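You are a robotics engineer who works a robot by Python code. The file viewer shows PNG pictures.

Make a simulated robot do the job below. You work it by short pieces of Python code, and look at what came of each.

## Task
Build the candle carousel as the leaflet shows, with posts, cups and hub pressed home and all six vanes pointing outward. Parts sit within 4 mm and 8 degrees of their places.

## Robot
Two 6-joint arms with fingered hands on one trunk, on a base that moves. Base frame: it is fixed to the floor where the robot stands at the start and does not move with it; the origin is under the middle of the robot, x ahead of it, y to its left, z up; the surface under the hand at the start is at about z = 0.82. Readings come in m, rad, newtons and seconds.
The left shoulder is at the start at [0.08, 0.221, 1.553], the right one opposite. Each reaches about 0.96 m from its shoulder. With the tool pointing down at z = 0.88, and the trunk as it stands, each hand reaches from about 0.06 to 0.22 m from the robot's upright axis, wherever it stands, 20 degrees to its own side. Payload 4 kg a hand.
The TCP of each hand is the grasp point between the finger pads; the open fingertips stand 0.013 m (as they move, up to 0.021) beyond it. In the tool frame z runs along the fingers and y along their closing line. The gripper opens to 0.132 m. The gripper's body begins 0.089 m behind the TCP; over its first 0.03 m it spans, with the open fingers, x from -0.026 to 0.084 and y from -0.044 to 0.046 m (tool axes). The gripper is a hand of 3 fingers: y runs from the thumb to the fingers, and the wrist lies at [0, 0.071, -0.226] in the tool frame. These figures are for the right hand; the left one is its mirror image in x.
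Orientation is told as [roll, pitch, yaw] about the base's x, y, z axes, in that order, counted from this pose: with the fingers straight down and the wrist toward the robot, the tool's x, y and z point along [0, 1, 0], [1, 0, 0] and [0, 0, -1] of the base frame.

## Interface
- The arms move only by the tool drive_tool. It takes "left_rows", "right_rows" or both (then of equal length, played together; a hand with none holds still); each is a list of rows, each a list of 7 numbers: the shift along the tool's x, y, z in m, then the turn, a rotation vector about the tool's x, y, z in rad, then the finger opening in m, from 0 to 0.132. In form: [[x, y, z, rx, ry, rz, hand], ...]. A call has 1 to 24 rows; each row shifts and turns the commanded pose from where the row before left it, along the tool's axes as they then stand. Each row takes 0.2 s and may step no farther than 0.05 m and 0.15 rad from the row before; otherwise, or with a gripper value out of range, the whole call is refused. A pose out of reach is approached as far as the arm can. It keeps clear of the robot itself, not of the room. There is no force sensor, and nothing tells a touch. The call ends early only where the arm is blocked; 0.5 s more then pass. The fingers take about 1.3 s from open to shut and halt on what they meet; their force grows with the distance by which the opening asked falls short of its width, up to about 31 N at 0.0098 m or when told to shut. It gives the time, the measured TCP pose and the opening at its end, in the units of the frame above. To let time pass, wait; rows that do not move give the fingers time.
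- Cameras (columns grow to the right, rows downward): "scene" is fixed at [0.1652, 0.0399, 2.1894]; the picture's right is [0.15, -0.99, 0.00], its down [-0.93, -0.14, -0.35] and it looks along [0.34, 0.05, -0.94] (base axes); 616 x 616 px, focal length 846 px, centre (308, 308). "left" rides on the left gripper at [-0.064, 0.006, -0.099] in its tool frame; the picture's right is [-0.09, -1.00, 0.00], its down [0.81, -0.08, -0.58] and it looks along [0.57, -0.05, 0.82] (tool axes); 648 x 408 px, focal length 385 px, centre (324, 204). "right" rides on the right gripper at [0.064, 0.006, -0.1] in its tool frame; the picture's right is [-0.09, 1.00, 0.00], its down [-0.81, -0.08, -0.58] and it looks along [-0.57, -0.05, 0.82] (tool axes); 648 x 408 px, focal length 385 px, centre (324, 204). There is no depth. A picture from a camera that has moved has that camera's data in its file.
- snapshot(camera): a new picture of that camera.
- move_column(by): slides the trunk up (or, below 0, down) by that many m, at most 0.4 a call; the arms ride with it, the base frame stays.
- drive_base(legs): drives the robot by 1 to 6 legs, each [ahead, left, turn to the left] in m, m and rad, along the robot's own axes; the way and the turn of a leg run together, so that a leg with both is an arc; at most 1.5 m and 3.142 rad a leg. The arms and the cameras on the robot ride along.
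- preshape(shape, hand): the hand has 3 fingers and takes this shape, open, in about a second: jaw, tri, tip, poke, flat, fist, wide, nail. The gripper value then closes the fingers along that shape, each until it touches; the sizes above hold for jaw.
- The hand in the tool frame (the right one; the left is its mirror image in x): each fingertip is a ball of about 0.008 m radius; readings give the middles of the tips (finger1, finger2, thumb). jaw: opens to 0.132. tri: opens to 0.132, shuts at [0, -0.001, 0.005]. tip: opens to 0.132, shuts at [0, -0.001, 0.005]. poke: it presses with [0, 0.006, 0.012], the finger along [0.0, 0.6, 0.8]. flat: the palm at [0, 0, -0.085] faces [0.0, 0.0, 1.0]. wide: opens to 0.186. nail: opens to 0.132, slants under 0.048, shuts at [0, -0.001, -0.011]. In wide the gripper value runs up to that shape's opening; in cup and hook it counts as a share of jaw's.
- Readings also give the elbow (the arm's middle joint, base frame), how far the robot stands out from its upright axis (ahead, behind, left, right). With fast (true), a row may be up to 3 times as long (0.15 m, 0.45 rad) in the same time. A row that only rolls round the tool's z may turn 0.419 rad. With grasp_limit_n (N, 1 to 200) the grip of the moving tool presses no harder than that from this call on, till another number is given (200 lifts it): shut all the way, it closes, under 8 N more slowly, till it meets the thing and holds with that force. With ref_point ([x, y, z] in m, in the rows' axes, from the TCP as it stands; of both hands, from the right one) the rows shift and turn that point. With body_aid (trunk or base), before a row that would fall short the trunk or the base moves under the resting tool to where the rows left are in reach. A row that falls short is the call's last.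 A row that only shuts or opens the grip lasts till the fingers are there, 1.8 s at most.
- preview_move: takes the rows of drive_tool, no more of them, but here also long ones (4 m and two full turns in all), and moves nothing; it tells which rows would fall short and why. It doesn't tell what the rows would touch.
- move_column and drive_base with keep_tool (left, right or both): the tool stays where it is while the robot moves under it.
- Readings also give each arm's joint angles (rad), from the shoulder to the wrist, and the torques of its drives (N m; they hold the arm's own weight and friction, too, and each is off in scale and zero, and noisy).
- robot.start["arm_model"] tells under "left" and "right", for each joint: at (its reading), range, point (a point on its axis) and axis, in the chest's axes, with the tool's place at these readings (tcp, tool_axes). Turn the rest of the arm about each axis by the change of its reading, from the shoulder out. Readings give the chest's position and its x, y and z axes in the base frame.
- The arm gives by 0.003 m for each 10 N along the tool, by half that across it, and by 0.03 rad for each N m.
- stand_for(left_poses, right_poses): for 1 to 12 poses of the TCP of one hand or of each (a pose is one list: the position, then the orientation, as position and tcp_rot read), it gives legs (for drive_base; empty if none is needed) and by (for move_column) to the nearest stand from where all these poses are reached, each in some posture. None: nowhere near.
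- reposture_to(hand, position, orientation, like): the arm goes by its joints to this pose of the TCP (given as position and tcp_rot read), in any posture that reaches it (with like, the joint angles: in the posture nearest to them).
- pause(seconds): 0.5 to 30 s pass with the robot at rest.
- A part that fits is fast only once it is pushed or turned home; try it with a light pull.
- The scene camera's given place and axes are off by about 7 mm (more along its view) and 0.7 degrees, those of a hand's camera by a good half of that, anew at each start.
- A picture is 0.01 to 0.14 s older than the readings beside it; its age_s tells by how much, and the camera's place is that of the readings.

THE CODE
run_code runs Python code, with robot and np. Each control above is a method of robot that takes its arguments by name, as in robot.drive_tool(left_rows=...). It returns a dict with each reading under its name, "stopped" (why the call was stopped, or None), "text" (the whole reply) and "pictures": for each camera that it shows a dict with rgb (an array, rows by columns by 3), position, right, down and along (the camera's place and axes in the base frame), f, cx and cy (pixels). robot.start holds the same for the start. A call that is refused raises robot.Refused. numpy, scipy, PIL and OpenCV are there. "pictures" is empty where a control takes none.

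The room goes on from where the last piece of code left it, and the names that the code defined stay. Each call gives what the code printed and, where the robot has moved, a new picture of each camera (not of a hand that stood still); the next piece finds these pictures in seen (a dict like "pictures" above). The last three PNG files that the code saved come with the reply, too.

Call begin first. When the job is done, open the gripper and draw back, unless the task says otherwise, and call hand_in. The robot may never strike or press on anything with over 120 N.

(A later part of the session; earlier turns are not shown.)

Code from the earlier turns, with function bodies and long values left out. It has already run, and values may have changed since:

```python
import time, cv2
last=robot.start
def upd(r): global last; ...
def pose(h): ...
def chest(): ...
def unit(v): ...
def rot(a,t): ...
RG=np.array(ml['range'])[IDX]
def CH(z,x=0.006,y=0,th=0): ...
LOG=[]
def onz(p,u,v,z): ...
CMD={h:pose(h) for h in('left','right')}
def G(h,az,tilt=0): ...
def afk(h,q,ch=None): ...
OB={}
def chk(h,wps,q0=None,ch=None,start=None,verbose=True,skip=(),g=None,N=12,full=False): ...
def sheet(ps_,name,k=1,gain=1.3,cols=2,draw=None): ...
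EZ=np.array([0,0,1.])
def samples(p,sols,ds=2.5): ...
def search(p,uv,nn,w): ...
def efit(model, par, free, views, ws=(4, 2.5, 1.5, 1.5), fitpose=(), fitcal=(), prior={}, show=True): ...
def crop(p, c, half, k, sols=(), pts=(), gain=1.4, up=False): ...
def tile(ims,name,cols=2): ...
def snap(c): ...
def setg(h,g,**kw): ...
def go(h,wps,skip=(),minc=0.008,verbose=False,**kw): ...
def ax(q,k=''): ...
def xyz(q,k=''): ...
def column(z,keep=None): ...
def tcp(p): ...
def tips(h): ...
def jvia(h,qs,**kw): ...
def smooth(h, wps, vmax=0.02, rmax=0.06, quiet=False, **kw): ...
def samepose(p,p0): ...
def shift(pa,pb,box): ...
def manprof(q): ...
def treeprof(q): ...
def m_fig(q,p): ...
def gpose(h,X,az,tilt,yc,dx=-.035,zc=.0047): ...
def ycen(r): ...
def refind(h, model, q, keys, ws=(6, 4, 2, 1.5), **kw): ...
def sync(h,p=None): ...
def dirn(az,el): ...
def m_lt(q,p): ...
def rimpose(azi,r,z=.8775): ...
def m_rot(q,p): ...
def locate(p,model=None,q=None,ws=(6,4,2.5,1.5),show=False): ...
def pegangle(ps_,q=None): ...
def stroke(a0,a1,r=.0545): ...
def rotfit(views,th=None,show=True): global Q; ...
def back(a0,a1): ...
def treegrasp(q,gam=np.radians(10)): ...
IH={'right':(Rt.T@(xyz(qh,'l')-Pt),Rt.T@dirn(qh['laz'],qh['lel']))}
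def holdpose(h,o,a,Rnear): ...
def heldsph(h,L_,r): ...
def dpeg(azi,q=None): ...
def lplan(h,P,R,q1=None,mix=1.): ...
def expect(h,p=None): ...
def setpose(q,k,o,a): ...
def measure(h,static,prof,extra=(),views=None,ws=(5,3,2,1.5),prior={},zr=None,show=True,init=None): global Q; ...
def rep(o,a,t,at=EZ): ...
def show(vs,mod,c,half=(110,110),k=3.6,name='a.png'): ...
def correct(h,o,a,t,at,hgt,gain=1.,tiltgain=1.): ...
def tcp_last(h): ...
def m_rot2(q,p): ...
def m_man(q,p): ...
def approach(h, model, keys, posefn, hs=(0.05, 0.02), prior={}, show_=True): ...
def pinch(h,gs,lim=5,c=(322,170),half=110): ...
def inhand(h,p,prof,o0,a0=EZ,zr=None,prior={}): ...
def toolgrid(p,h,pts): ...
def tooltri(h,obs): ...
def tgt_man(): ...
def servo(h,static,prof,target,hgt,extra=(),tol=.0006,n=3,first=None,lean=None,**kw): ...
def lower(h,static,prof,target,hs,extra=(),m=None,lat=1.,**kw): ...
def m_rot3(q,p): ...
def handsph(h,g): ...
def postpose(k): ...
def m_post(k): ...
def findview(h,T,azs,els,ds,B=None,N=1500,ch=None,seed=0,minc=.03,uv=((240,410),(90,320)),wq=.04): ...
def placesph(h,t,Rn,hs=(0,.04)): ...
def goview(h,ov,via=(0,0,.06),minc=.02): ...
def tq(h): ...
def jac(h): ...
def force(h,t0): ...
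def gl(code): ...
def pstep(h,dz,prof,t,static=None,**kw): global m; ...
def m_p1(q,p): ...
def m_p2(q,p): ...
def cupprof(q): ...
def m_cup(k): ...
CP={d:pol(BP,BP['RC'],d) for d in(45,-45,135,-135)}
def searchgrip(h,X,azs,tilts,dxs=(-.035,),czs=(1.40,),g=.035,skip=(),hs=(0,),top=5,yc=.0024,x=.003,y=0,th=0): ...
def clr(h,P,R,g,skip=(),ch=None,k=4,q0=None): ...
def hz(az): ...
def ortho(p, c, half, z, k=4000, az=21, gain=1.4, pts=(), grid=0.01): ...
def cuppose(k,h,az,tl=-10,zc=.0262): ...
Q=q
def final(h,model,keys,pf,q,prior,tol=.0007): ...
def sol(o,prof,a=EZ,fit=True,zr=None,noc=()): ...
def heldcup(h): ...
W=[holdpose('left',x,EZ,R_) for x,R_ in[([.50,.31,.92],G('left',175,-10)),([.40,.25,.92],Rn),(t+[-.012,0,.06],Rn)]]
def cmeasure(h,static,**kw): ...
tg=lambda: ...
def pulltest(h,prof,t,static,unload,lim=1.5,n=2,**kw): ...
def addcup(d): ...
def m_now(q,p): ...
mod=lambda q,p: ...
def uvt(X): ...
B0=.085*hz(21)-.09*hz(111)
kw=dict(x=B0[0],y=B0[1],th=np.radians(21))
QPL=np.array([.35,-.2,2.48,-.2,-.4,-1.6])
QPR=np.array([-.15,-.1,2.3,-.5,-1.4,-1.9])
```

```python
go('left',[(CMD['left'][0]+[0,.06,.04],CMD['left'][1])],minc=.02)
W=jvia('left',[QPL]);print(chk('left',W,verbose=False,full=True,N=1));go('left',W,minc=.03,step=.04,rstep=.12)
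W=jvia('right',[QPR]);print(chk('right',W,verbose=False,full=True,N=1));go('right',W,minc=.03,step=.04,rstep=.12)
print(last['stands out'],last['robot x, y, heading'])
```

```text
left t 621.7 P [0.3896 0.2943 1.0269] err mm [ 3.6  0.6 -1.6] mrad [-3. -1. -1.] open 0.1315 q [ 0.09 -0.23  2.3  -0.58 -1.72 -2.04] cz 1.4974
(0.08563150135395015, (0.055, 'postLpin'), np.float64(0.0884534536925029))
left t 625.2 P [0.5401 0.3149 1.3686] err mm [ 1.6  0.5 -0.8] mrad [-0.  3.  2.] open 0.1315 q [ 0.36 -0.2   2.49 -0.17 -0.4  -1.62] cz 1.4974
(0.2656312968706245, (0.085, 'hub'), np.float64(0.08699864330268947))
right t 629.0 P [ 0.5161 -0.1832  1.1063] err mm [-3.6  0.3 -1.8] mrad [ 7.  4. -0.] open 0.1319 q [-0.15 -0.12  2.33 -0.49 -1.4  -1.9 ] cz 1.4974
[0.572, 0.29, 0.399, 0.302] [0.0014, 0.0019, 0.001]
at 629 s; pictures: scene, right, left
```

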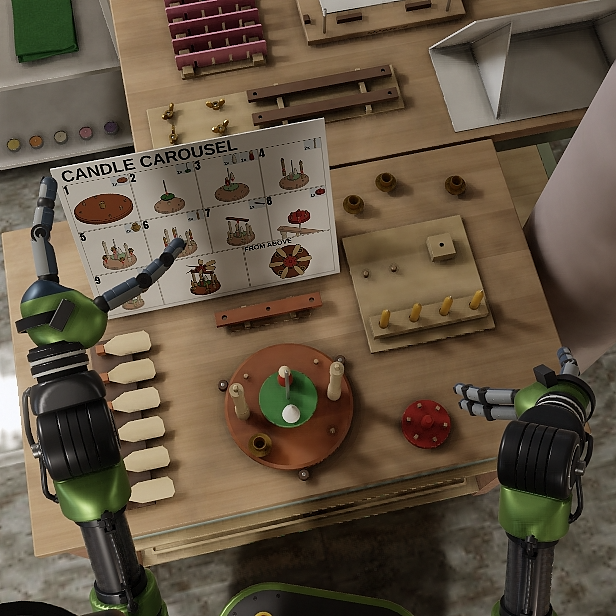

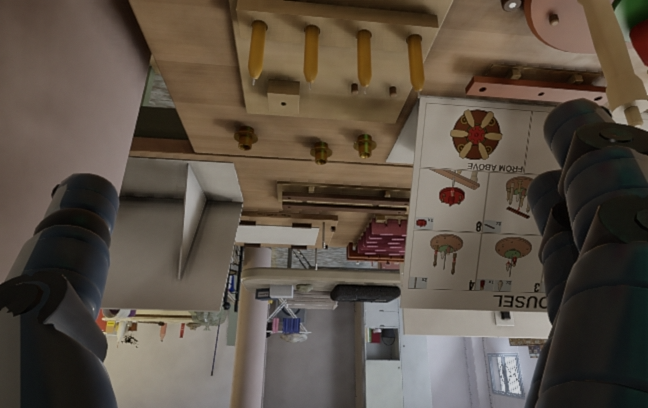

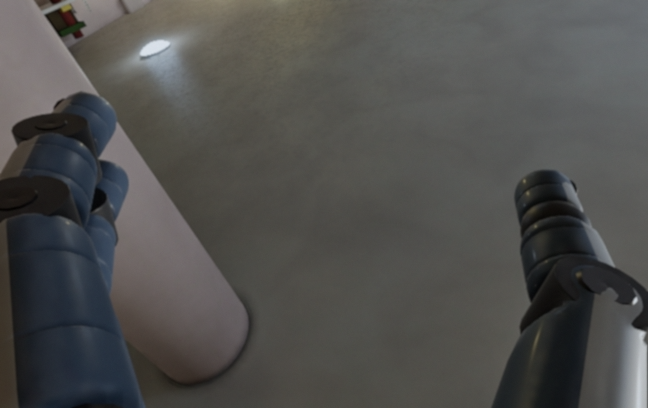

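```python
def drv(legs):
    r=upd(robot.drive_base(legs=legs));print(r['stopped'],last['robot x, y, heading'],uvt(np.r_[last['robot x, y, heading'][:2],0]),np.degrees(last['robot x, y, heading'][2]),last['chest position'])
    if r['stopped']: print(r['text'])
    for h in('left','right'): CMD[h]=pose(h)
    return r
drv([[0.025,-0.085,0],[0,0,float(np.radians(21))]])
x_,y_,th_=last['robot x, y, heading'];d=B0-np.array([x_,y_,0]);Rb=rot([0,0,1],th_);dl=Rb.T@d;print(dl)
drv([[float(dl[0]),float(dl[1]),0]])
p=snap('right');print(last['text'])
```

```text
None [0.0243, -0.0886, 0.363] [-0.009 -0.091  0.   ] 20.798367963248882 [0.0277, -0.0856, 1.4974]
[0.0941 0.0018 0.    ]
stopped in leg 1: the robot was blocked; the commanded pose is now the measured one [0.0952, -0.0587, 0.368] [ 0.068 -0.089  0.   ] 21.084846860814295 [0.1007, -0.0547, 1.4963]
time_s: 634.6
left_position: [0.4911, 0.4327, 1.3698]
left_tcp_rot: [1.697, 0.343, -1.419]
left_opening: 0.1315
left_shape: jaw
left_fingertips: [[-0.0122, 0.0735, 0.0053], [0.0121, 0.0738, 0.0051], [0.0002, -0.0751, 0.004]]
left_joint angles: [0.358, -0.204, 0.0, 2.491, -0.178, -0.405, -1.621]
left_joint torques: [0.88, 2.77, -1.18, 7.92, 0.03, 0.94, 0.33]
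left_elbow: [0.0638, 0.1505, 1.1272]
right_position: [0.6468, -0.0446, 1.1071]
right_tcp_rot: [-0.571, 0.064, 2.483]
right_opening: 0.1319
right_shape: jaw
right_fingertips: [[0.0122, 0.0742, 0.0041], [-0.0125, 0.0743, 0.0048], [0.0009, -0.075, 0.004]]
right_joint angles: [-0.15, -0.12, 0.0, 2.327, -0.496, -1.405, -1.897]
right_joint torques: [-0.02, 7.19, -0.34, 6.96, -0.31, 0.53, 0.09]
right_elbow: [0.2452, -0.2385, 1.1227]
trunk travel left (down, up): [-0.75, 0.09]
robot x, y, heading: [0.0952, -0.0587, 0.368]
stands out: [0.573, 0.29, 0.398, 0.302]
chest position: [0.1007, -0.0547, 1.4963]
chest axes: [[0.9339, 0.3576, -0.0025], [-0.3576, 0.9339, -0.0002], [0.0022, 0.0011, 1.0]]
stopped in leg 1: the robot was blocked; the commanded pose is now the measured one
time_s: 634.6
left_position: [0.4911, 0.4327, 1.3698]
left_tcp_rot: [1.697, 0.343, -1.419]
left_opening: 0.1315
left_shape: jaw
left_fingertips: [[-0.0122, 0.0735, 0.0053], [0.0121, 0.0738, 0.0051], [0.0002, -0.0751, 0.004]]
left_joint angles: [0.358, -0.204, 0.0, 2.491, -0.178, -0.405, -1.621]
left_joint torques: [0.88, 2.77, -1.18, 7.92, 0.03, 0.94, 0.33]
left_elbow: [0.0638, 0.1505, 1.1272]
right_position: [0.6468, -0.0446, 1.1071]
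right_tcp_rot: [-0.571, 0.064, 2.483]
right_opening: 0.1319
right_shape: jaw
right_fingertips: [[0.0122, 0.0742, 0.0041], [-0.0125, 0.0743, 0.0048], [0.0009, -0.075, 0.004]]
right_joint angles: [-0.15, -0.12, 0.0, 2.327, -0.496, -1.405, -1.897]
right_joint torques: [-0.02, 7.19, -0.34, 6.96, -0.31, 0.53, 0.09]
right_elbow: [0.2452, -0.2385, 1.1227]
trunk travel left (down, up): [-0.75, 0.09]
robot x, y, heading: [0.0952, -0.0587, 0.368]
stands out: [0.573, 0.29, 0.398, 0.302]
chest position: [0.1007, -0.0547, 1.4963]
chest axes: [[0.9339, 0.3576, -0.0025], [-0.3576, 0.9339, -0.0002], [0.0022, 0.0011, 1.0]]
stopped in leg 1: the robot was blocked; the commanded pose is now the measured one
at 635 s; pictures: scene, right, left
```

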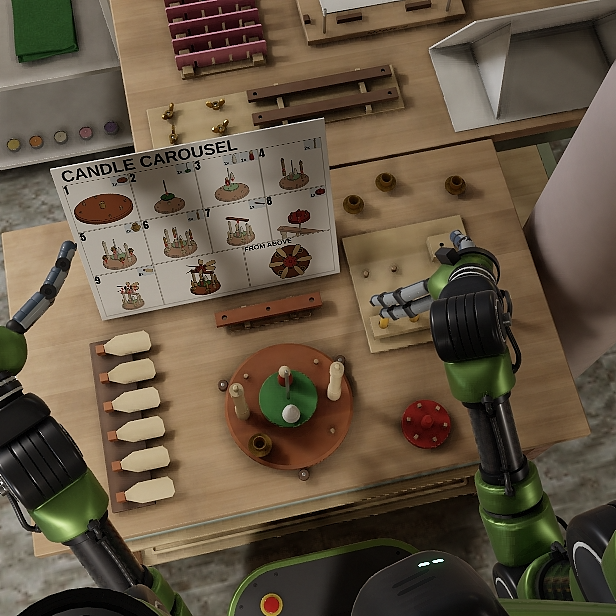

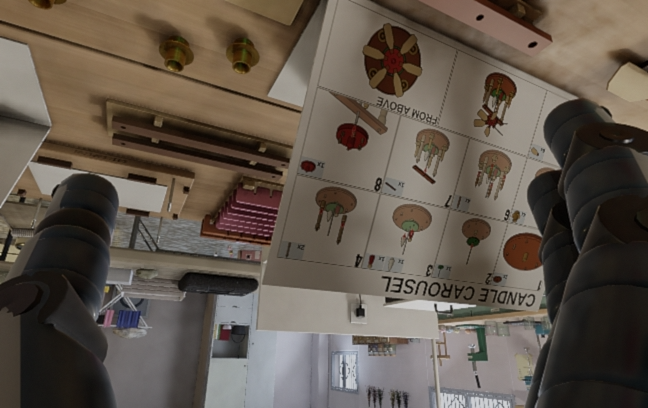

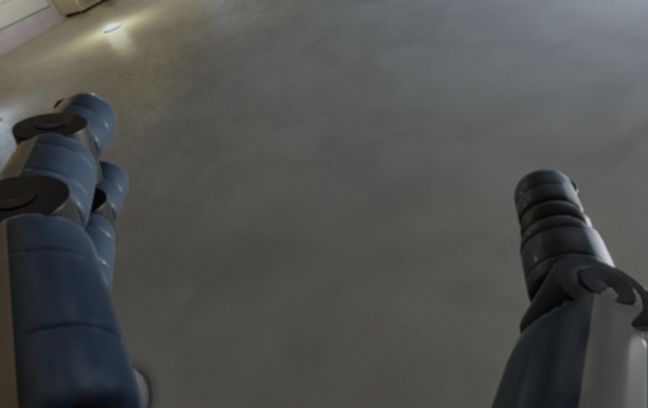

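```python
pa=[p for p in LOG if p['cam']=='scene'][-1];pb=snap('scene');print(pa['id'],pb['id'])
def shift(pa,pb,u,v,r=18):
    f=lambda p:cv2.cvtColor(p['rgb'],cv2.COLOR_RGB2GRAY).astype(np.float32)
    a=f(pa)[v-r:v+r,u-r:u+r];b=f(pb)[v-r:v+r,u-r:u+r];M=np.eye(2,3,dtype=np.float32)
    try: cc,M=cv2.findTransformECC(a,b,M,cv2.MOTION_TRANSLATION,(3,100,1e-5),None,1);return round(cc,2),np.round(M[:,2],2)
    except Exception as e: return None
for nm,uv in dict(cupA=(353,203),cupB=(386,182),cupC=(455,185),hub=(427,423),beam=(270,310),man=(285,378),tree=(291,412),stop=(340,360),vane0=(128,343),leaf=(295,260),corner=(490,146),vane1=(130,371)).items(): print(nm,shift(pa,pb,*uv))
for k_ in('cupA','cupB','cupC'):
    x_,y_,th_=last['robot x, y, heading'];kw=dict(x=last['chest position'][0],y=last['chest position'][1],th=th_)
    print(k_);o=searchgrip('right',[*OB[k_][:2],.848],range(-180,180,15),(-10,),czs=(1.15,1.20,1.25,1.30,1.35,1.40),skip=(k_,),hs=(0,.06),top=0,**kw)
    for cz in(1.15,1.2,1.25,1.3,1.35,1.4): print('  ',cz,sorted(set((a[2],round(float(a[5][2]),2)) for a in o if a[1]==cz and a[5][4]<0 and a[6]>.15 and a[7][0]>.012)))
```

```text
284 286
cupA (0.99, array([-0.08, -0.07], dtype=float32))
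cupB (0.96, array([-0.17, -0.12], dtype=float32))
cupC (0.99, array([ 0.04, -0.03], dtype=float32))
hub (0.99, array([0.  , 0.01], dtype=float32))
beam (0.92, array([0.03, 0.1 ], dtype=float32))
man (0.94, array([-0.02, -0.21], dtype=float32))
tree (0.91, array([-0.01, -0.31], dtype=float32))
stop (0.92, array([0.03, 0.02], dtype=float32))
vane0 (1.0, array([-0.01, -0.  ], dtype=float32))
leaf (0.91, array([0.08, 0.03], dtype=float32))
corner (1.0, array([0.  , 0.02], dtype=float32))
vane1 (1.0, array([-0.01,  0.02], dtype=float32))
cupA
   1.15 [(-105, 1.2), (-90, 1.2), (-30, 0.86), (-15, 0.67), (0, 0.29)]
   1.2 [(-105, 1.15), (-90, 1.15), (-45, 0.94), (-30, 0.8), (-15, 0.58)]
   1.25 [(-105, 1.08), (-90, 1.08), (-45, 0.85), (-30, 0.68), (-15, 0.36)]
   1.3 [(-105, 0.97), (-90, 0.97), (-45, 0.71), (-30, 0.47)]
   1.35 [(-105, 0.82), (-90, 0.82), (-45, 0.44)]
   1.4 [(-105, 0.58), (-90, 0.57)]
cupB
   1.15 [(-135, 0.93), (-120, 0.99), (-105, 1.02), (-90, 1.0), (-45, 0.68), (-30, 0.37)]
   1.2 [(-135, 0.87), (-120, 0.94), (-105, 0.96), (-90, 0.94), (-45, 0.59)]
   1.25 [(-135, 0.77), (-120, 0.85), (-105, 0.87), (-90, 0.85), (-45, 0.39)]
   1.3 [(-135, 0.6), (-120, 0.7), (-105, 0.74), (-90, 0.71)]
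   1.35 [(-120, 0.43), (-105, 0.49), (-90, 0.45)]
   1.4 []
cupC
   1.15 [(-165, 0.99), (-150, 1.09), (-135, 1.15), (-120, 1.18), (-105, 1.18), (-45, 0.83), (-30, 0.63)]
   1.2 [(-165, 0.93), (-150, 1.04), (-135, 1.1), (-120, 1.13), (-105, 1.13), (-60, 0.91), (-45, 0.76), (-30, 0.52)]
   1.25 [(-180, 0.67), (-165, 0.84), (-150, 0.95), (-135, 1.03), (-120, 1.06), (-105, 1.06), (-60, 0.82), (-45, 0.64)]
   1.3 [(-180, 0.45), (-165, 0.7), (-150, 0.83), (-135, 0.91), (-120, 0.95), (-105, 0.95), (-60, 0.67), (-45, 0.37)]
   1.35 [(-165, 0.41), (-150, 0.64), (-135, 0.75), (-120, 0.8), (-105, 0.79), (-60, 0.33)]
   1.4 [(-135, 0.44), (-120, 0.53), (-105, 0.52)]
at 635 s; pictures: none, as the robot has not moved
```

```python
def UV(u,v,z): return u*hz(21)+v*hz(111)+np.array([0,0,z])
def CHn(z): return (np.r_[last['chest position'][:2],z],chest()[1])
for k_,nm in(('cupA','cA'),('cupB','cB'),('cupC','cC')): Q.update({nm+'x':OB[k_][0],nm+'y':OB[k_][1],nm+'z':.819});OB[k_]=(*OB[k_][:2],.019,.81,.852)
p=snap('right');vs=[p,LOG[285]] if False else [p]
for cz in(1.5,1.4,1.3,1.27):
    print(cz,clr('right',UV(.72,-.33,.99),G('right',-125,-10),.06,ch=CHn(cz)))
pf=cuppose('cB','right',-125,zc=.027);Pg,Rg=pf(Q)
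for dz in(0,.05,.1): print(clr('right',Pg+[0,0,dz],Rg,.04,('cupB',),ch=CHn(1.27)))
tile([crop(p,xyz(Q,'cB'),(120,70),4.,[s for k_ in('cA','cB','cC') for s in m_cup(k_)(Q,p)],up=True)],'a.png',1)
```

```text
1.5 (array([-0.03,  0.34,  1.5 , -0.51, -1.33, -2.08]), 0.68, [('candle1', 91), ('candle2', 101), ('leaflet', 102), ('candle0', 105)])
1.4 (array([-0.03,  0.41,  1.69, -0.49, -1.56, -2.2 ]), 0.45, [('candle1', 91), ('candle2', 101), ('leaflet', 102), ('candle0', 105)])
1.3 (array([-0.03,  0.55,  1.79, -0.5 , -1.77, -2.32]), 0.23, [('hub', 80), ('candle1', 91), ('candle2', 101), ('leaflet', 102)])
1.27 (array([-0.03,  0.6 ,  1.81, -0.51, -1.83, -2.35]), 0.18, [('hub', 61), ('candle1', 91), ('table', 100), ('candle2', 101)])
(array([-0.03,  0.92,  0.76, -0.5 , -1.21, -2.01]), 0.73, [('cupA', 16), ('table', 17), ('leaflet', 32), ('cupC', 69)])
(array([-0.03,  0.94,  0.88, -0.48, -1.32, -2.08]), 0.68, [('leaflet', 43), ('cupA', 45), ('table', 67), ('cupC', 92)])
(array([-0.03,  0.97,  0.95, -0.47, -1.42, -2.13]), 0.59, [('leaflet', 65), ('cupA', 89), ('postRpin', 115), ('postR', 116)])
at 635 s; pictures: a.png
```

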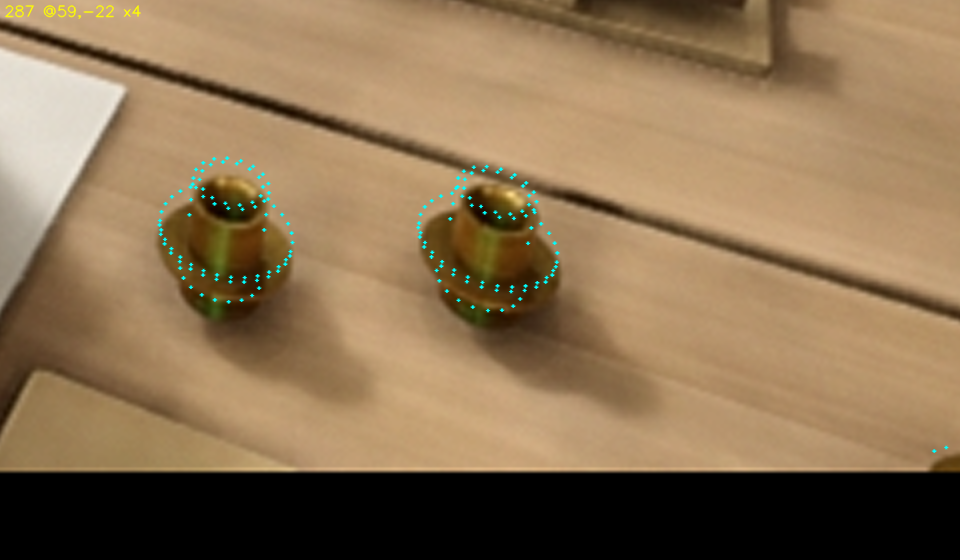

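```python
for i,u_ in enumerate(np.arange(.72,.9,.02)): X=UV(u_,-.185,0);OB['wedge%d'%i]=(X[0],X[1],.018,.81,min(1.08,.83+(u_-.69)*1.7))
setg('right',.07)
W=lplan('right',UV(.72,-.35,.99),G('right',-125,-10));go('right',W,minc=.03,step=.03,rstep=.09)
column(1.28,'right')
go('right',[(Pg+[0,0,.12],Rg)],minc=.025,step=.02,verbose=True)
p=snap('right');sheet([p],'a.png',k=2,cols=1)
```

```text
right t 640.1 P [ 0.795  -0.0695  0.9891] err mm [-2.6 -0.8 -0.9] mrad [ 4. -0. -2.] open 0.0704 q [ 0.01  0.32  1.53 -0.48 -1.32 -2.12] cz 1.4969
left t 643.8 P [0.4903 0.4301 1.1527] err mm [-0.8 -2.6 -1.2] mrad [ 1. -4. -0.] open 0.1315 q [ 0.36 -0.2   2.49 -0.18 -0.41 -1.62] cz 1.281
right t 643.8 P [ 0.7953 -0.0679  0.9892] err mm [-2.3  0.8 -0.8] mrad [ 4. -0. -2.] open 0.0704 q [ 0.01  0.57  1.83 -0.48 -1.81 -2.37] cz 1.281
wp [0.9382 0.016  0.9705] q [-0.03  0.99  0.94 -0.47 -1.43 -2.13] margin 0.58 min 0.24 jump 0.1 clear (0.061, 'wedge7')
right t 646.2 P [0.9361 0.016  0.968 ] err mm [-2.1  0.  -2.5] mrad [ 0. -1. -5.] open 0.0704 q [-0.03  0.96  1.   -0.47 -1.46 -2.14] cz 1.2811
at 646 s; pictures: scene, right, left, a.png
```

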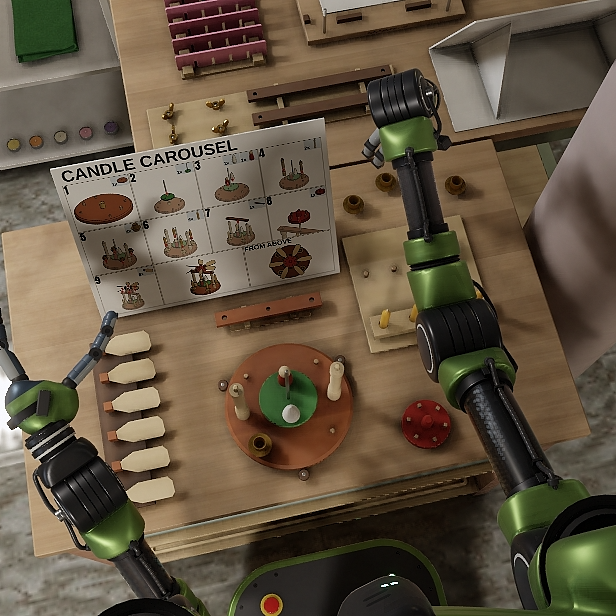

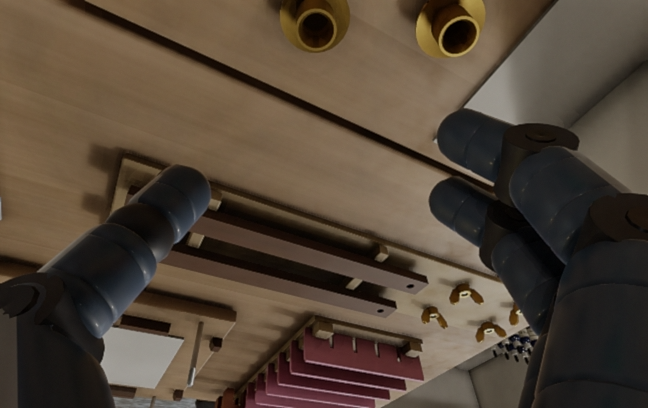

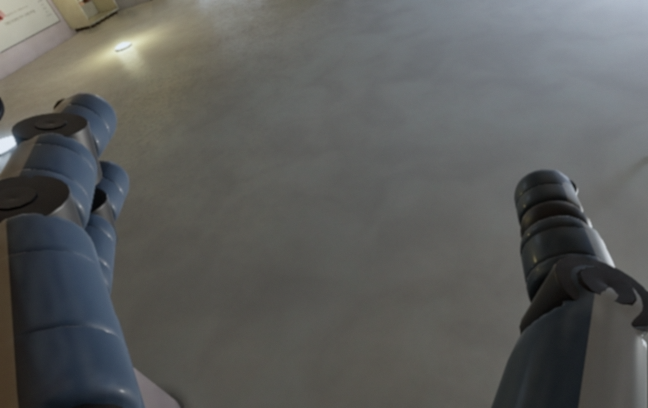

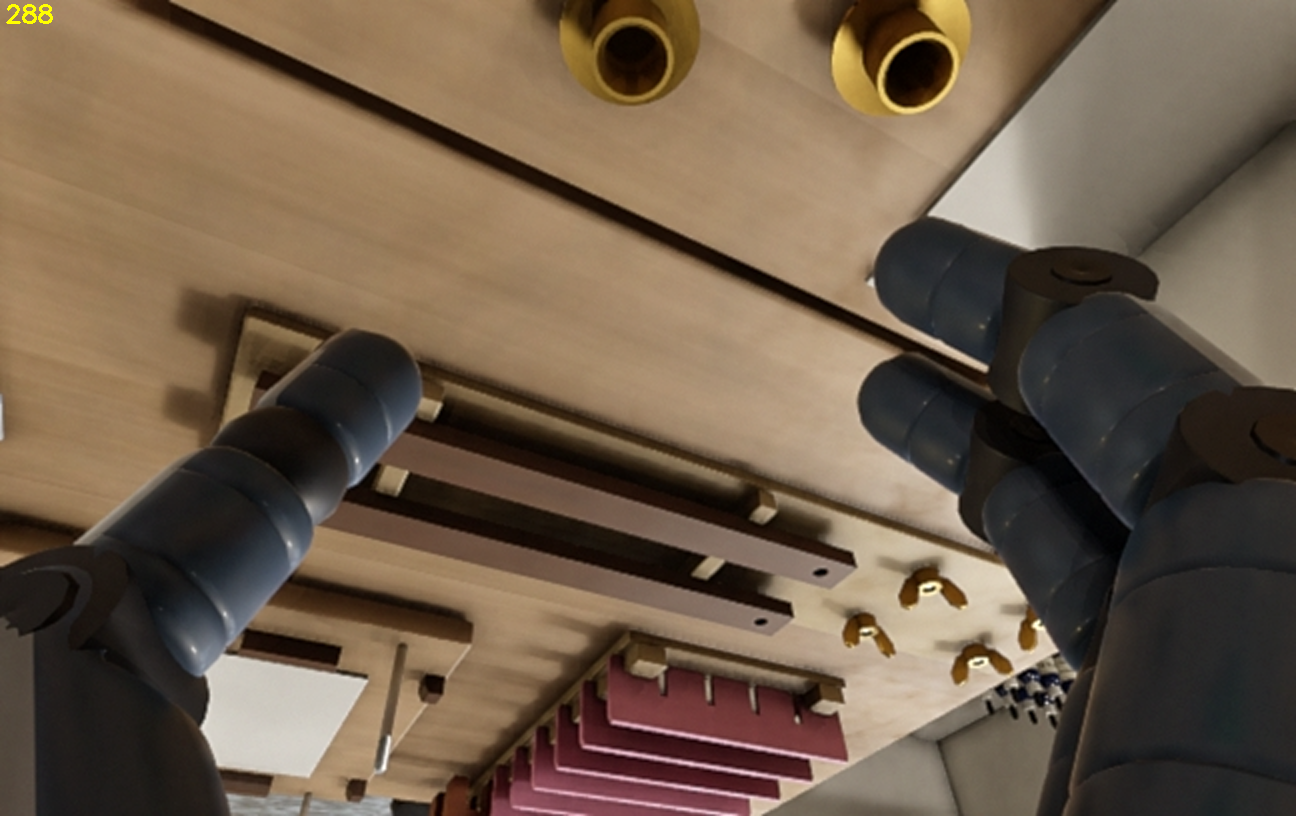

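```python
for k_ in list(OB):
    if k_.startswith('wedge'): OB[k_]=(*OB[k_][:4],.826)
for nm,uv in(('cB',(632/2,60/2)),('cA',(917/2,72/2))):
    X=onz(p,*uv,.851);print(nm,X);Q[nm+'x'],Q[nm+'y']=X[:2]
mAB=lambda q,p:m_cup('cA')(q,p)+m_cup('cB')(q,p)
Q=efit(mAB,Q,['cAx','cAy','cAz','cBx','cBy','cBz'],[p],ws=(4,2.5,1.5),prior=dict(cAz=.002,cBz=.002))
OB['cupA']=(Q['cAx'],Q['cAy'],.019,.81,.852);OB['cupB']=(Q['cBx'],Q['cBy'],.019,.81,.852)
setg('right',.036)
pf=cuppose('cB','right',-125,zc=.0265)
Pg,Rg,q,p=approach('right',m_cup('cB'),['cBx','cBy','cBz'],pf,hs=(.07,.035),prior=dict(cBx=.004,cBy=.004,cBz=.003))
q,p=final('right',m_cup('cB'),['cBx','cBy','cBz'],pf,q,dict(cBx=.003,cBy=.003,cBz=.002))
tile([crop(p,(324,160),(160,130),3.,m_cup('cB')(q,p))],'a.png',1)
```

```text
cB [0.9322 0.0168 0.851 ]
cA [0.878  0.0688 0.851 ]
n [276] med [0.2]
cAx=878.16(0.05) cAy=69.21(0.32) cAz=818.71(0.57) cBx=932.26(0.15) cBy=16.57(0.21) cBz=819.30(0.61)
n [223] med [0.22]
cBx=932.13(0.09) cBy=15.20(0.12) cBz=819.63(0.30)
off [2.1952 1.205  1.9283]
n [240] med [0.21]
cBx=932.05(0.07) cBy=15.34(0.10) cBz=820.83(0.20)
off [2.793  0.7559 1.34  ]
to go [  0.5  -0.3 -34.4]
to go [-0.5  0.  -1. ]
to go [-0.7 -0.4 -0.1]
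at 655 s; pictures: scene, right, a.png
```

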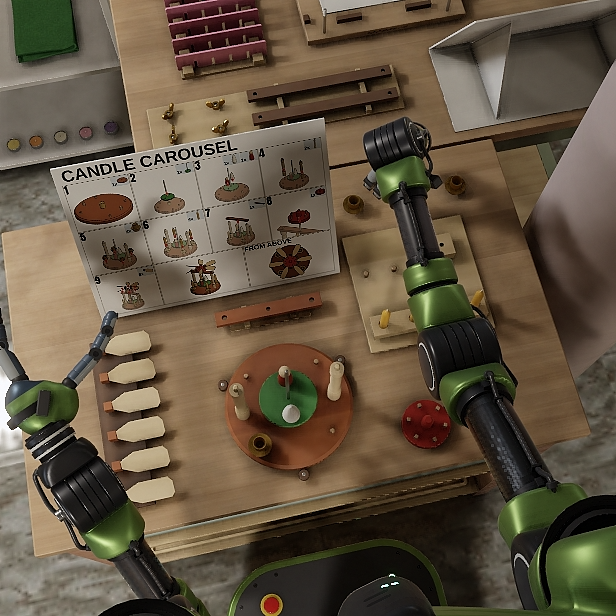

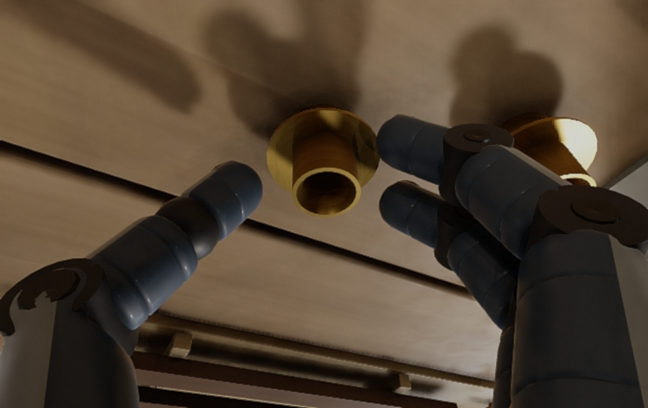

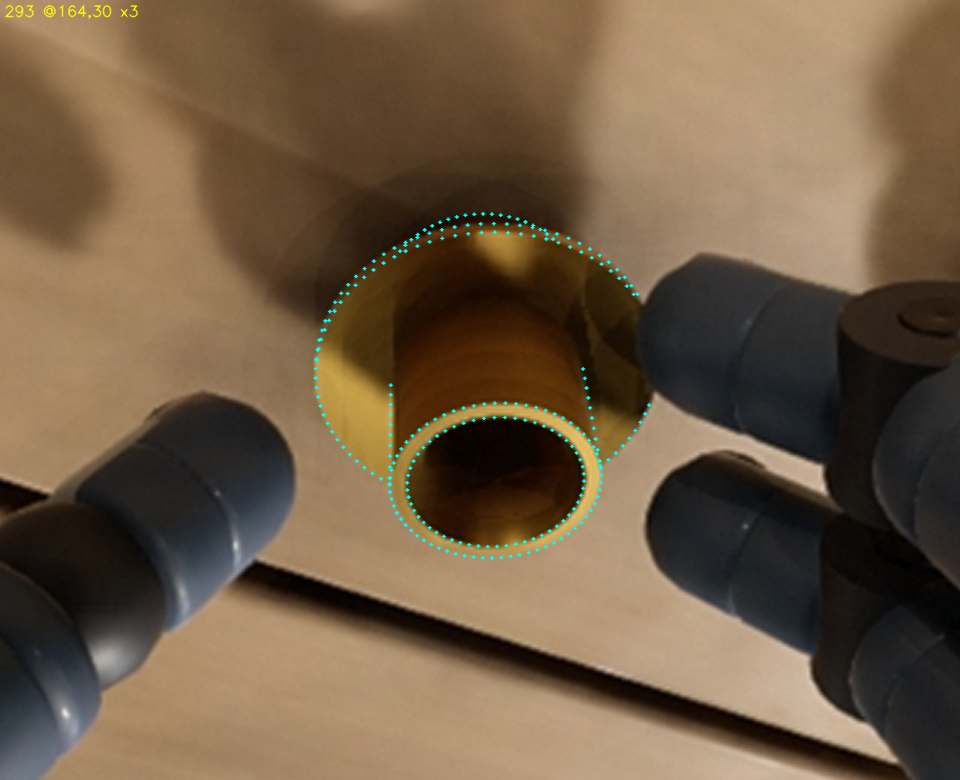

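```python
def inhand2(h,p,prof,o0,a0=EZ,ws=(4,2.5,2,1.5),prior={}):
    q=dict(Q);setpose(q,'h',o0,a0);pr=dict(hx=.002,hy=.002,hz=.002,ha=.03,hb=.03);pr.update(prior)
    mod=lambda q,p:[sol(xyz(q,'h'),prof(q),ax(q,'h'))]
    q=efit(mod,q,['hx','hy','hz','ha','hb'],[p],ws=ws,prior=pr);Pt,Rt=tcp(p)
    IH[h]=(Rt.T@(xyz(q,'h')-Pt),Rt.T@ax(q,'h'));print('in hand',IH[h][0]*1e3,IH[h][1]);return q,mod
def takecup(h,k,q):
    pinch(h,(.026,.020,.0165,.013,.009),lim=5)
    setg(h,.004,grasp_limit_n=10);upd(robot.pause(seconds=.5));tips(h)
    p1=snap(h);qq,mod=inhand2(h,p1,cupprof,xyz(q,k))
    smooth(h,[(CMD[h][0]+[0,0,.015],CMD[h][1])],vmax=.004)
    p2=snap(h);qq,mod=inhand2(h,p2,cupprof,*expect(h,p2));heldcup(h);OB.pop('cup'+k[1])
    tile([crop(p,(324,160),(130,110),3.,mod(qq,p) if p is p2 else ()) for p in(p1,p2)],'a.png',2)
    return qq
qq=takecup('right','cB',q)
assert qq['hz']>.83
smooth('right',[(CMD['right'][0]+[0,0,.09],CMD['right'][1])],vmax=.015)
go('right',[(UV(.70,-.36,.99),G('right',-128,-10))],minc=.03,step=.02)
column(1.52,'right')
```

```text
right open 0.0271 tips [[12.1, 20.5, 5.6], [-11.8, 20.5, 5.6], [-0.4, -22.4, 3.5]]
right open 0.0198 tips [[11.3, 17.7, 5.7], [-12.0, 18.7, 5.0], [0.1, -18.5, 4.0]]
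right open 0.0155 tips [[11.8, 13.2, 5.2], [-12.5, 16.6, 4.1], [0.2, -16.4, 4.5]]
right open 0.0145 tips [[12.7, 12.5, 5.1], [-12.2, 15.1, 5.3], [0.2, -15.4, 3.6]]
right open 0.0144 tips [[12.7, 12.5, 5.1], [-12.2, 15.1, 5.3], [0.2, -15.4, 3.6]]
right open 0.0136 tips [[12.7, 12.5, 5.1], [-12.2, 15.1, 5.3], [-0.6, -14.2, 3.3]]
n [151] med [0.33]
hx=930.37(0.22) hy=15.84(0.15) hz=818.32(0.23) ha=35.52(5.39) hb=40.88(4.14)
in hand [ 5.8693  1.9109 31.3526] [-0.2255  0.0307 -0.9738]
right t 664.4 P [0.9326 0.0148 0.8666] err mm [-2.7  1.2 -0.5] mrad [3. 2. 3.] open 0.0136 q [-0.03  0.87  0.87 -0.48 -1.26 -2.05] cz 1.2811
n [148] med [0.37]
hx=933.20(0.23) hy=17.37(0.15) hz=831.48(0.22) ha=-9.69(5.54) hb=21.93(4.10)
in hand [ 3.1031  0.9417 34.1571] [-0.1859  0.057  -0.9809]
right t 666.8 P [0.9329 0.0116 0.9564] err mm [-2.4 -2.  -0.7] mrad [3. 2. 3.] open 0.0136 q [-0.02  0.93  1.03 -0.46 -1.45 -2.15] cz 1.2822
right t 669.2 P [ 0.7819 -0.087   0.9917] err mm [-0.6 -1.8  1.7] mrad [ 4.  2. -1.] open 0.0136 q [ 0.02  0.54  1.89 -0.51 -1.85 -2.36] cz 1.2803
left t 673.2 P [0.4894 0.4307 1.3915] err mm [-1.7 -2.  -3.3] mrad [ 3. -1. -2.] open 0.1315 q [ 0.36 -0.2   2.49 -0.18 -0.4  -1.62] cz 1.5212
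right t 673.2 P [ 0.781  -0.0866  0.9893] err mm [-1.5 -1.4 -0.7] mrad [ 3.  3. -1.] open 0.0136 q [ 0.02  0.27  1.54 -0.51 -1.3  -2.06] cz 1.5212
at 673 s; pictures: scene, right, left, a.png
```

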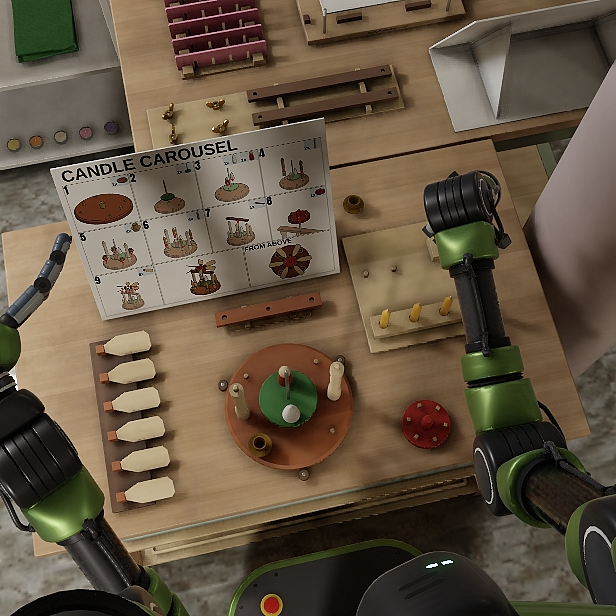

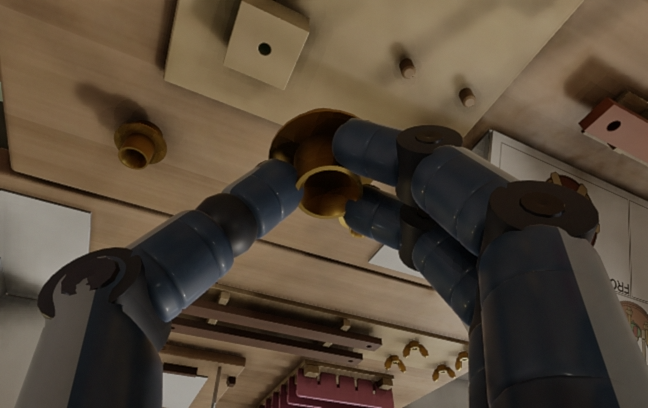

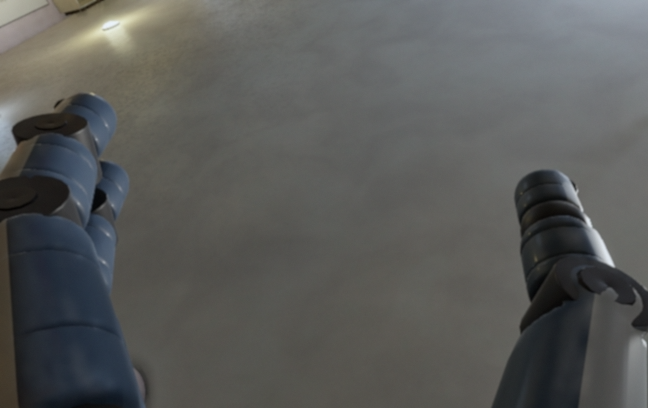

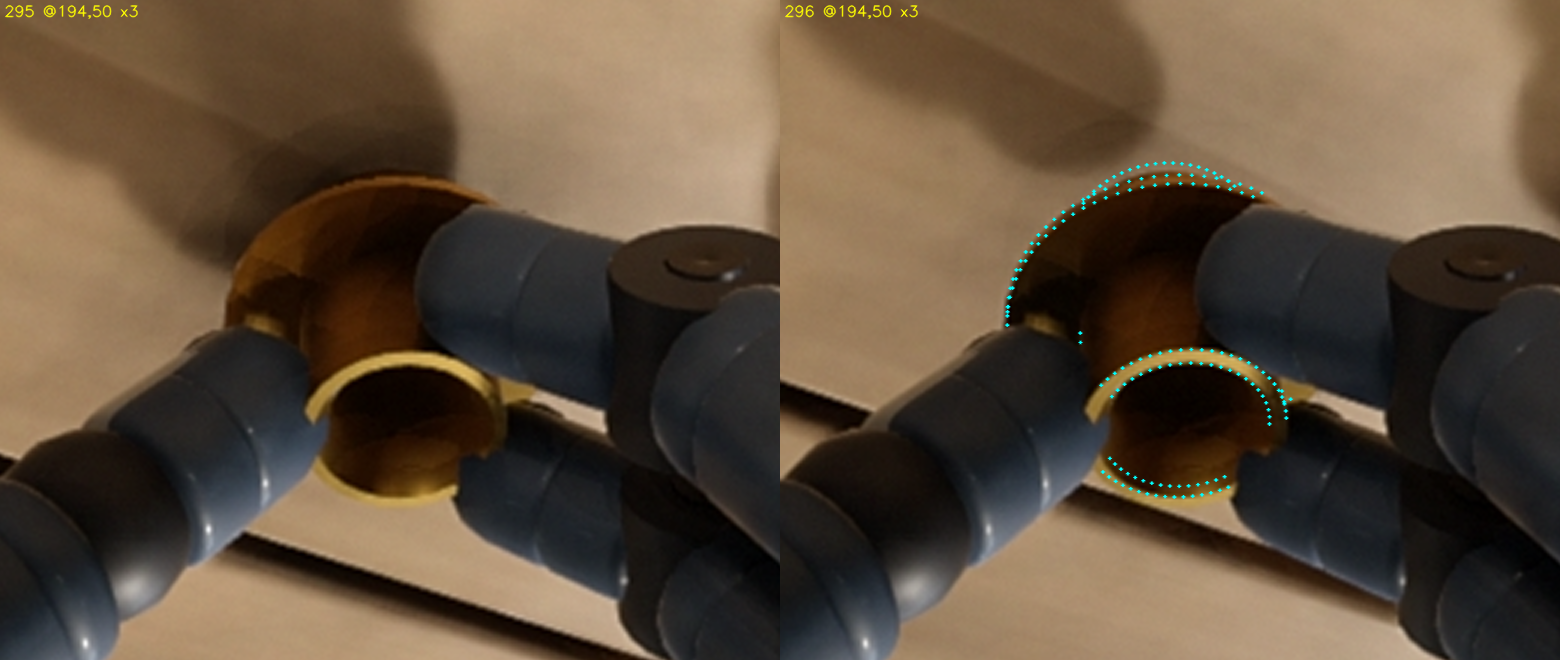

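```python
def score(p,sols,w=1.5):
    S=samples(p,sols);v=[]
    for s in S:
        off,wt=search(p,s['uv'],s['nn'],w);v.append(wt*np.exp(-.5*(off/.6)**2))
    return float(np.concatenate(v).mean()) if v else 0
def inhand_ms(h,p,prof,oh,ah,piv=.026,n=10,sp=.0012,sa=.04,seed=0,name='a.png',half=(130,110),k=3.):
    rs=np.random.RandomState(seed);Pt,Rt=tcp(p);out=[];mod=lambda q,p:[sol(xyz(q,'h'),prof(q),ax(q,'h'))]
    for i in range(n):
        a=unit(ah+(rs.randn(3)*sa if i else 0));o=oh+ah*piv+(rs.randn(3)*sp if i else 0)-a*piv
        q=dict(Q);setpose(q,'h',Pt+Rt@o,Rt@a)
        q=efit(mod,q,['hx','hy','hz','ha','hb'],[p],ws=(3,2,1.5,1.5),prior=dict(hx=.004,hy=.004,hz=.003,ha=.08,hb=.08),show=False)
        out.append((score(p,mod(q,p)),q))
    out.sort(key=lambda x:-x[0]);q=out[0][1];IH[h]=(Rt.T@(xyz(q,'h')-Pt),Rt.T@ax(q,'h'))
    print('scores',np.round([o[0] for o in out],2),'in hand',IH[h][0]*1e3,IH[h][1])
    if name: tile([crop(p,(324,160),half,k,mod(q,p))],name,1)
    return q,mod
IHC=(np.array([.004,.0005,.0305]),unit([-.15,.05,-.987]))
p=snap('right');qq,mod=inhand_ms('right',p,cupprof,*IHC);heldcup('right')
t=CP[-135]
for az in(-140,-135,-130,-125):
    Rn=G('right',az,-10)@rot([1,0,0],-.035);print(az,[clr('right',*holdpose('right',t+[0,0,hh],EZ,Rn),.035,('base','peg-135'),k=3) for hh in(0,.04)])
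Rn=G('right',-130,-10)@rot([1,0,0],-.035)
ov=findview('left',t+[0,0,.008],(-75,0),(10,38),(.17,.30),B=placesph('right',t,Rn),N=3000,minc=.03,uv=((250,400),(60,280)))
```

```text
scores [0.66 0.66 0.44 0.39 0.38 0.35 0.31 0.27 0.25 0.24] in hand [ 2.2808  1.0579 31.5786] [-0.1151  0.0544 -0.9919]
-140 [(array([-0.73, -0.09,  1.65, -0.64, -1.71, -1.17]), 0.3, [('rotor', 9), ('tree', 13), ('postR', 15)]), (array([-0.73, -0.1 ,  1.77, -0.65, -1.81, -1.24]), 0.2, [('tree', 13), ('rotor', 23), ('postRpin', 30)])]
-135 [(array([-0.73, -0.11,  1.66, -0.65, -1.66, -1.24]), 0.35, [('rotor', 11), ('tree', 16), ('postR', 16)]), (array([-0.73, -0.11,  1.79, -0.66, -1.75, -1.31]), 0.26, [('tree', 16), ('rotor', 24), ('postR', 27)])]
-130 [(array([-0.73, -0.12,  1.68, -0.65, -1.6 , -1.32]), 0.4, [('rotor', 13), ('postR', 17), ('tree', 18)]), (array([-0.73, -0.13,  1.8 , -0.66, -1.7 , -1.39]), 0.31, [('tree', 18), ('rotor', 23), ('postR', 24)])]
-125 [(array([-0.72, -0.14,  1.69, -0.65, -1.55, -1.39]), 0.46, [('rotor', 15), ('postR', 16), ('tree', 21)]), (array([-0.72, -0.14,  1.81, -0.66, -1.64, -1.46]), 0.37, [('postR', 20), ('tree', 21), ('rotor', 23)])]
-0.1 [0.3324 0.0837 0.8913] [ 0.09 -0.27  0.73  1.82 -1.48 -1.83] (0.066, 'table') (-9, 10, 0.25, 386, 211)
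-0.1 [0.3517 0.0391 0.8981] [-0.34 -0.23  0.73  2.1  -1.39 -1.73] (0.045, 'other') (-3, 14, 0.23, 292, 257)
-0.14 [0.4297 0.2025 0.9417] [ 0.06 -0.27  1.93  0.32 -1.14 -2.6 ] (0.033, 'postL') (-69, 28, 0.3, 255, 119)
at 673 s; pictures: a.png
```

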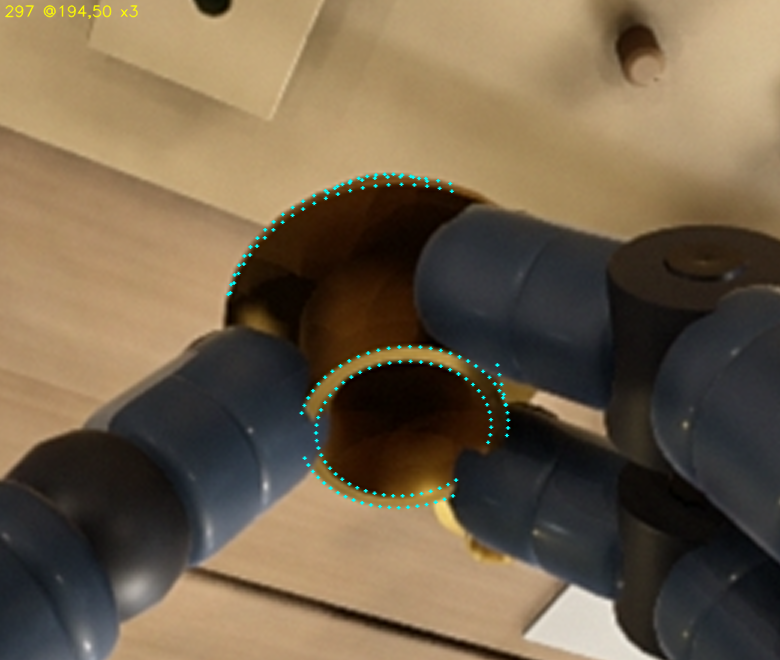

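```python
def bodyok(h,P,R,r=.17):
    H=handsph(h,.132);X=P+H[:,:3]@R.T;c=np.array(last['chest position'][:2]);return np.min(np.hypot(*(X[:,:2]-c).T)-H[:,3])-r
Rn=G('right',-128,-10)@rot([1,0,0],-.035)
ov=findview('left',t+[0,0,.008],(-70,-20),(12,40),(.19,.29),B=placesph('right',t,Rn),N=5000,minc=.025,uv=((230,420),(50,300)),wq=.01)
ov=[o for o in ov if bodyok('left',o[1],o[2])>0]
for o in ov[:6]: print(round(o[0],2),o[1],np.round(o[3],2),o[4],o[5],round(bodyok('left',o[1],o[2]),3))
```

```text
0.02 [0.3559 0.1465 0.9277] [-0.18 -0.23  1.91 -0.03 -1.7  -1.96] (0.042, 'postL') (-48, 35, 0.28, 286, 253)
0.02 [0.3522 0.1491 0.9262] [-0.1  -0.26  1.92  0.06 -1.65 -1.99] (0.043, 'cupf135') (-47, 32, 0.28, 295, 243)
-0.01 [0.3828 0.1489 0.9229] [ 0.16 -0.25  1.72  0.42 -1.71 -1.56] (0.028, 'table') (-44, 30, 0.26, 322, 120)
0.02 [0.3559 0.1465 0.9277] [-0.18 -0.23  1.91 -0.03 -1.7  -1.96] (0.042, 'postL') (-48, 35, 0.28, 286, 253) 0.095
0.02 [0.3522 0.1491 0.9262] [-0.1  -0.26  1.92  0.06 -1.65 -1.99] (0.043, 'cupf135') (-47, 32, 0.28, 295, 243) 0.095
-0.01 [0.3828 0.1489 0.9229] [ 0.16 -0.25  1.72  0.42 -1.71 -1.56] (0.028, 'table') (-44, 30, 0.26, 322, 120) 0.137
-0.02 [0.3756 0.1536 0.9182] [-0.27 -0.26  1.94 -0.15 -1.55 -1.94] (0.027, 'other') (-50, 35, 0.27, 257, 232) 0.107
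-0.02 [0.3729 0.1069 0.9136] [ 0.13 -0.18  0.71  1.77 -1.74 -1.37] (0.03, 'cup135') (-24, 20, 0.24, 378, 261) 0.034
-0.03 [0.3998 0.1678 0.9357] [ 0.01 -0.24  1.89  0.16 -1.73 -1.45] (0.029, 'other') (-48, 37, 0.27, 278, 63) 0.15
at 673 s; pictures: none, as the robot has not moved
```

```python
goview('left',ov,minc=.03)
p=snap('left');locate(p,m_now,ws=(9,6,4,2.5,1.5),show=True);print(p['dp']*1e3)
tile([crop(p,(324,204),(324,204),1.6,m_now(Q,p))],'a.png',1)
```

```text
view (-48, 35, 0.28, 286, 253) (0.08178006401011872, (0.042, 'postL'), np.float64(0.10850057573050897))
left t 680.4 P [0.355  0.1438 0.9232] err mm [-0.9 -2.7 -4.5] mrad [ 0. -2.  0.] open 0.1315 q [-0.19 -0.25  1.92 -0.03 -1.69 -1.95] cz 1.5211
n [682] med [0.34]
[-0.1108  0.2804  0.9067  0.9785  0.7118 -2.0291]
at 680 s; pictures: scene, left, a.png
```

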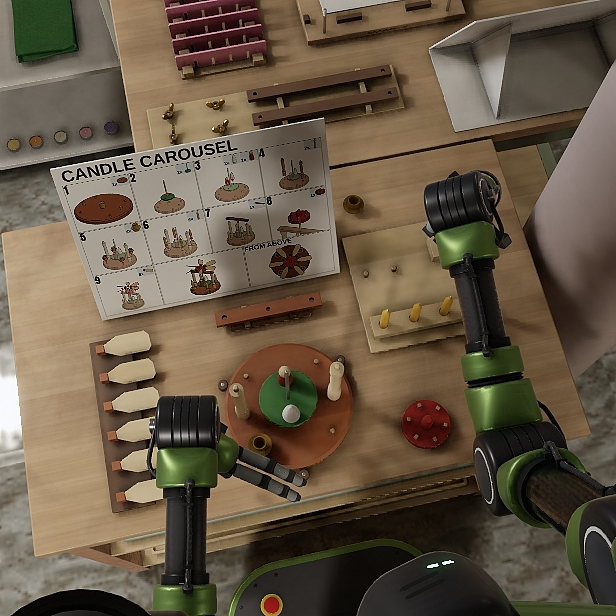

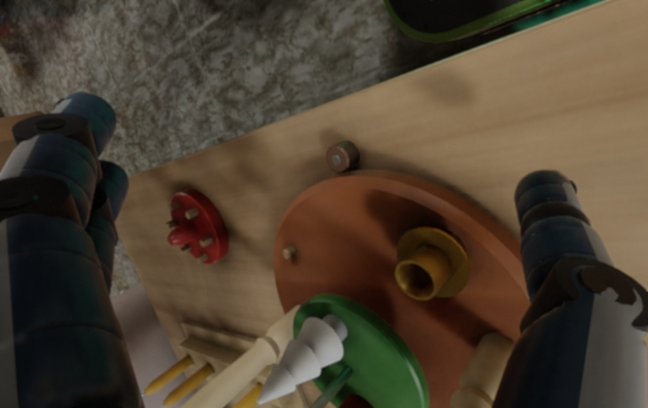

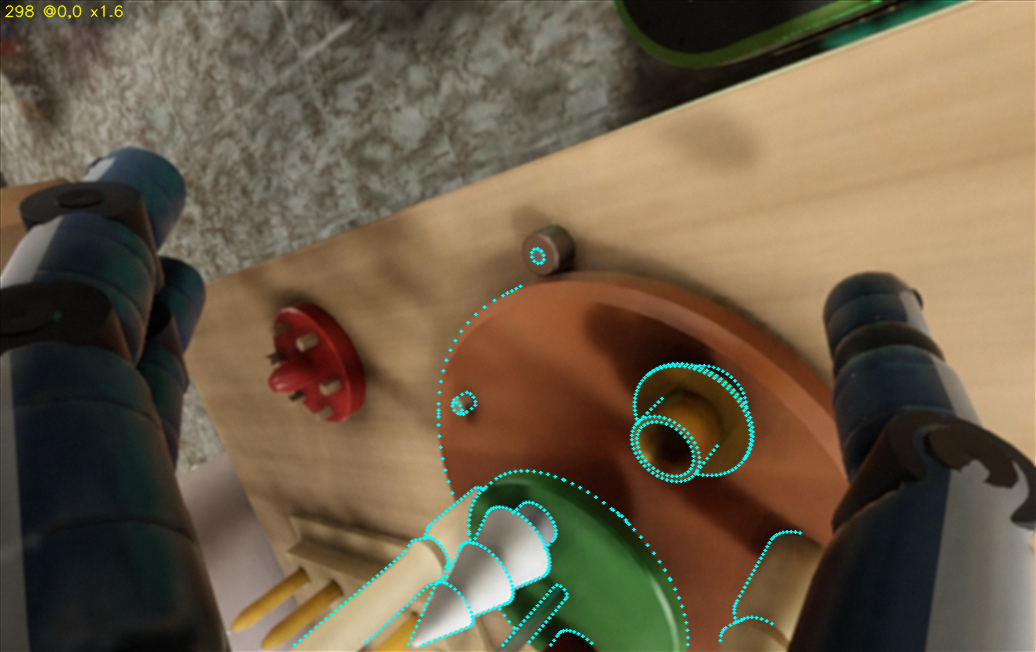

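```python
W=[holdpose('right',x,EZ,Rn) for x in([.58,-.07,.97],[.46,-.02,.93],t+[-.008,-.010,.06])]
go('right',W,verbose=True,minc=.018,step=.02)
smooth('right',[holdpose('right',t+[0,0,.028],EZ,Rn)],vmax=.01)
KW=dict(ws=(3,2,1.5,1.5),prior=dict(ha=.02,hb=.02))
m=measure('right',m_now,cupprof,**KW);print(IH['right'])
m=servo('right',m_now,cupprof,tg,.013,first=m,tol=.0005,**KW);print(IH['right'])
show(m[2],m[3],t+[0,0,.02],half=(75,75),k=5.)
```

```text
wp [ 0.5814 -0.0728  1.0015] q [-0.22 -0.13  2.05 -0.57 -1.59 -1.97] margin 0.42 min 0.42 jump 0.05 clear (0.049, 'candle1')
wp [ 0.4614 -0.0228  0.9615] q [-0.62 -0.28  2.07 -0.66 -1.7  -1.57] margin 0.3 min 0.3 jump 0.05 clear (0.055, 'postR')
wp [0.4545 0.0343 0.9349] q [-0.73 -0.17  1.89 -0.66 -1.72 -1.44] margin 0.28 min 0.28 jump 0.05 clear (0.035, 'postR')
right t 685.2 P [0.4522 0.0331 0.9353] err mm [-2.3 -1.2  0.4] mrad [-0. -4. -2.] open 0.0128 q [-0.75 -0.18  1.91 -0.67 -1.74 -1.43] cz 1.5193
right t 686.8 P [0.4634 0.044  0.903 ] err mm [ 0.9 -0.3  0.1] mrad [-0. -3. -4.] open 0.0128 q [-0.74 -0.14  1.79 -0.66 -1.66 -1.39] cz 1.5193
n [629, 761] med [0.38, 0.4]
hx=459.82(0.14) hy=47.28(0.11) hz=872.97(0.10) ha=5.37(4.32) hb=-18.25(3.65)
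(array([0.0024, 0.0014, 0.0309]), array([-0.1052,  0.0356, -0.9938]))
height 29.6 lateral [-1.31  0.21  0.  ] tilt mrad [  5. -18.]
height 12.6 lateral [ 0.96 -0.2   0.  ] tilt mrad [-2.  8.]
height 12.5 lateral [ 0.93 -0.41  0.  ] tilt mrad [-3.  8.]
height 13.1 lateral [-0.07  0.28  0.  ] tilt mrad [-2.  6.]
(array([0.0022, 0.001 , 0.0313]), array([-0.1057,  0.0449, -0.9934]))
at 689 s; pictures: scene, right, a.png
```

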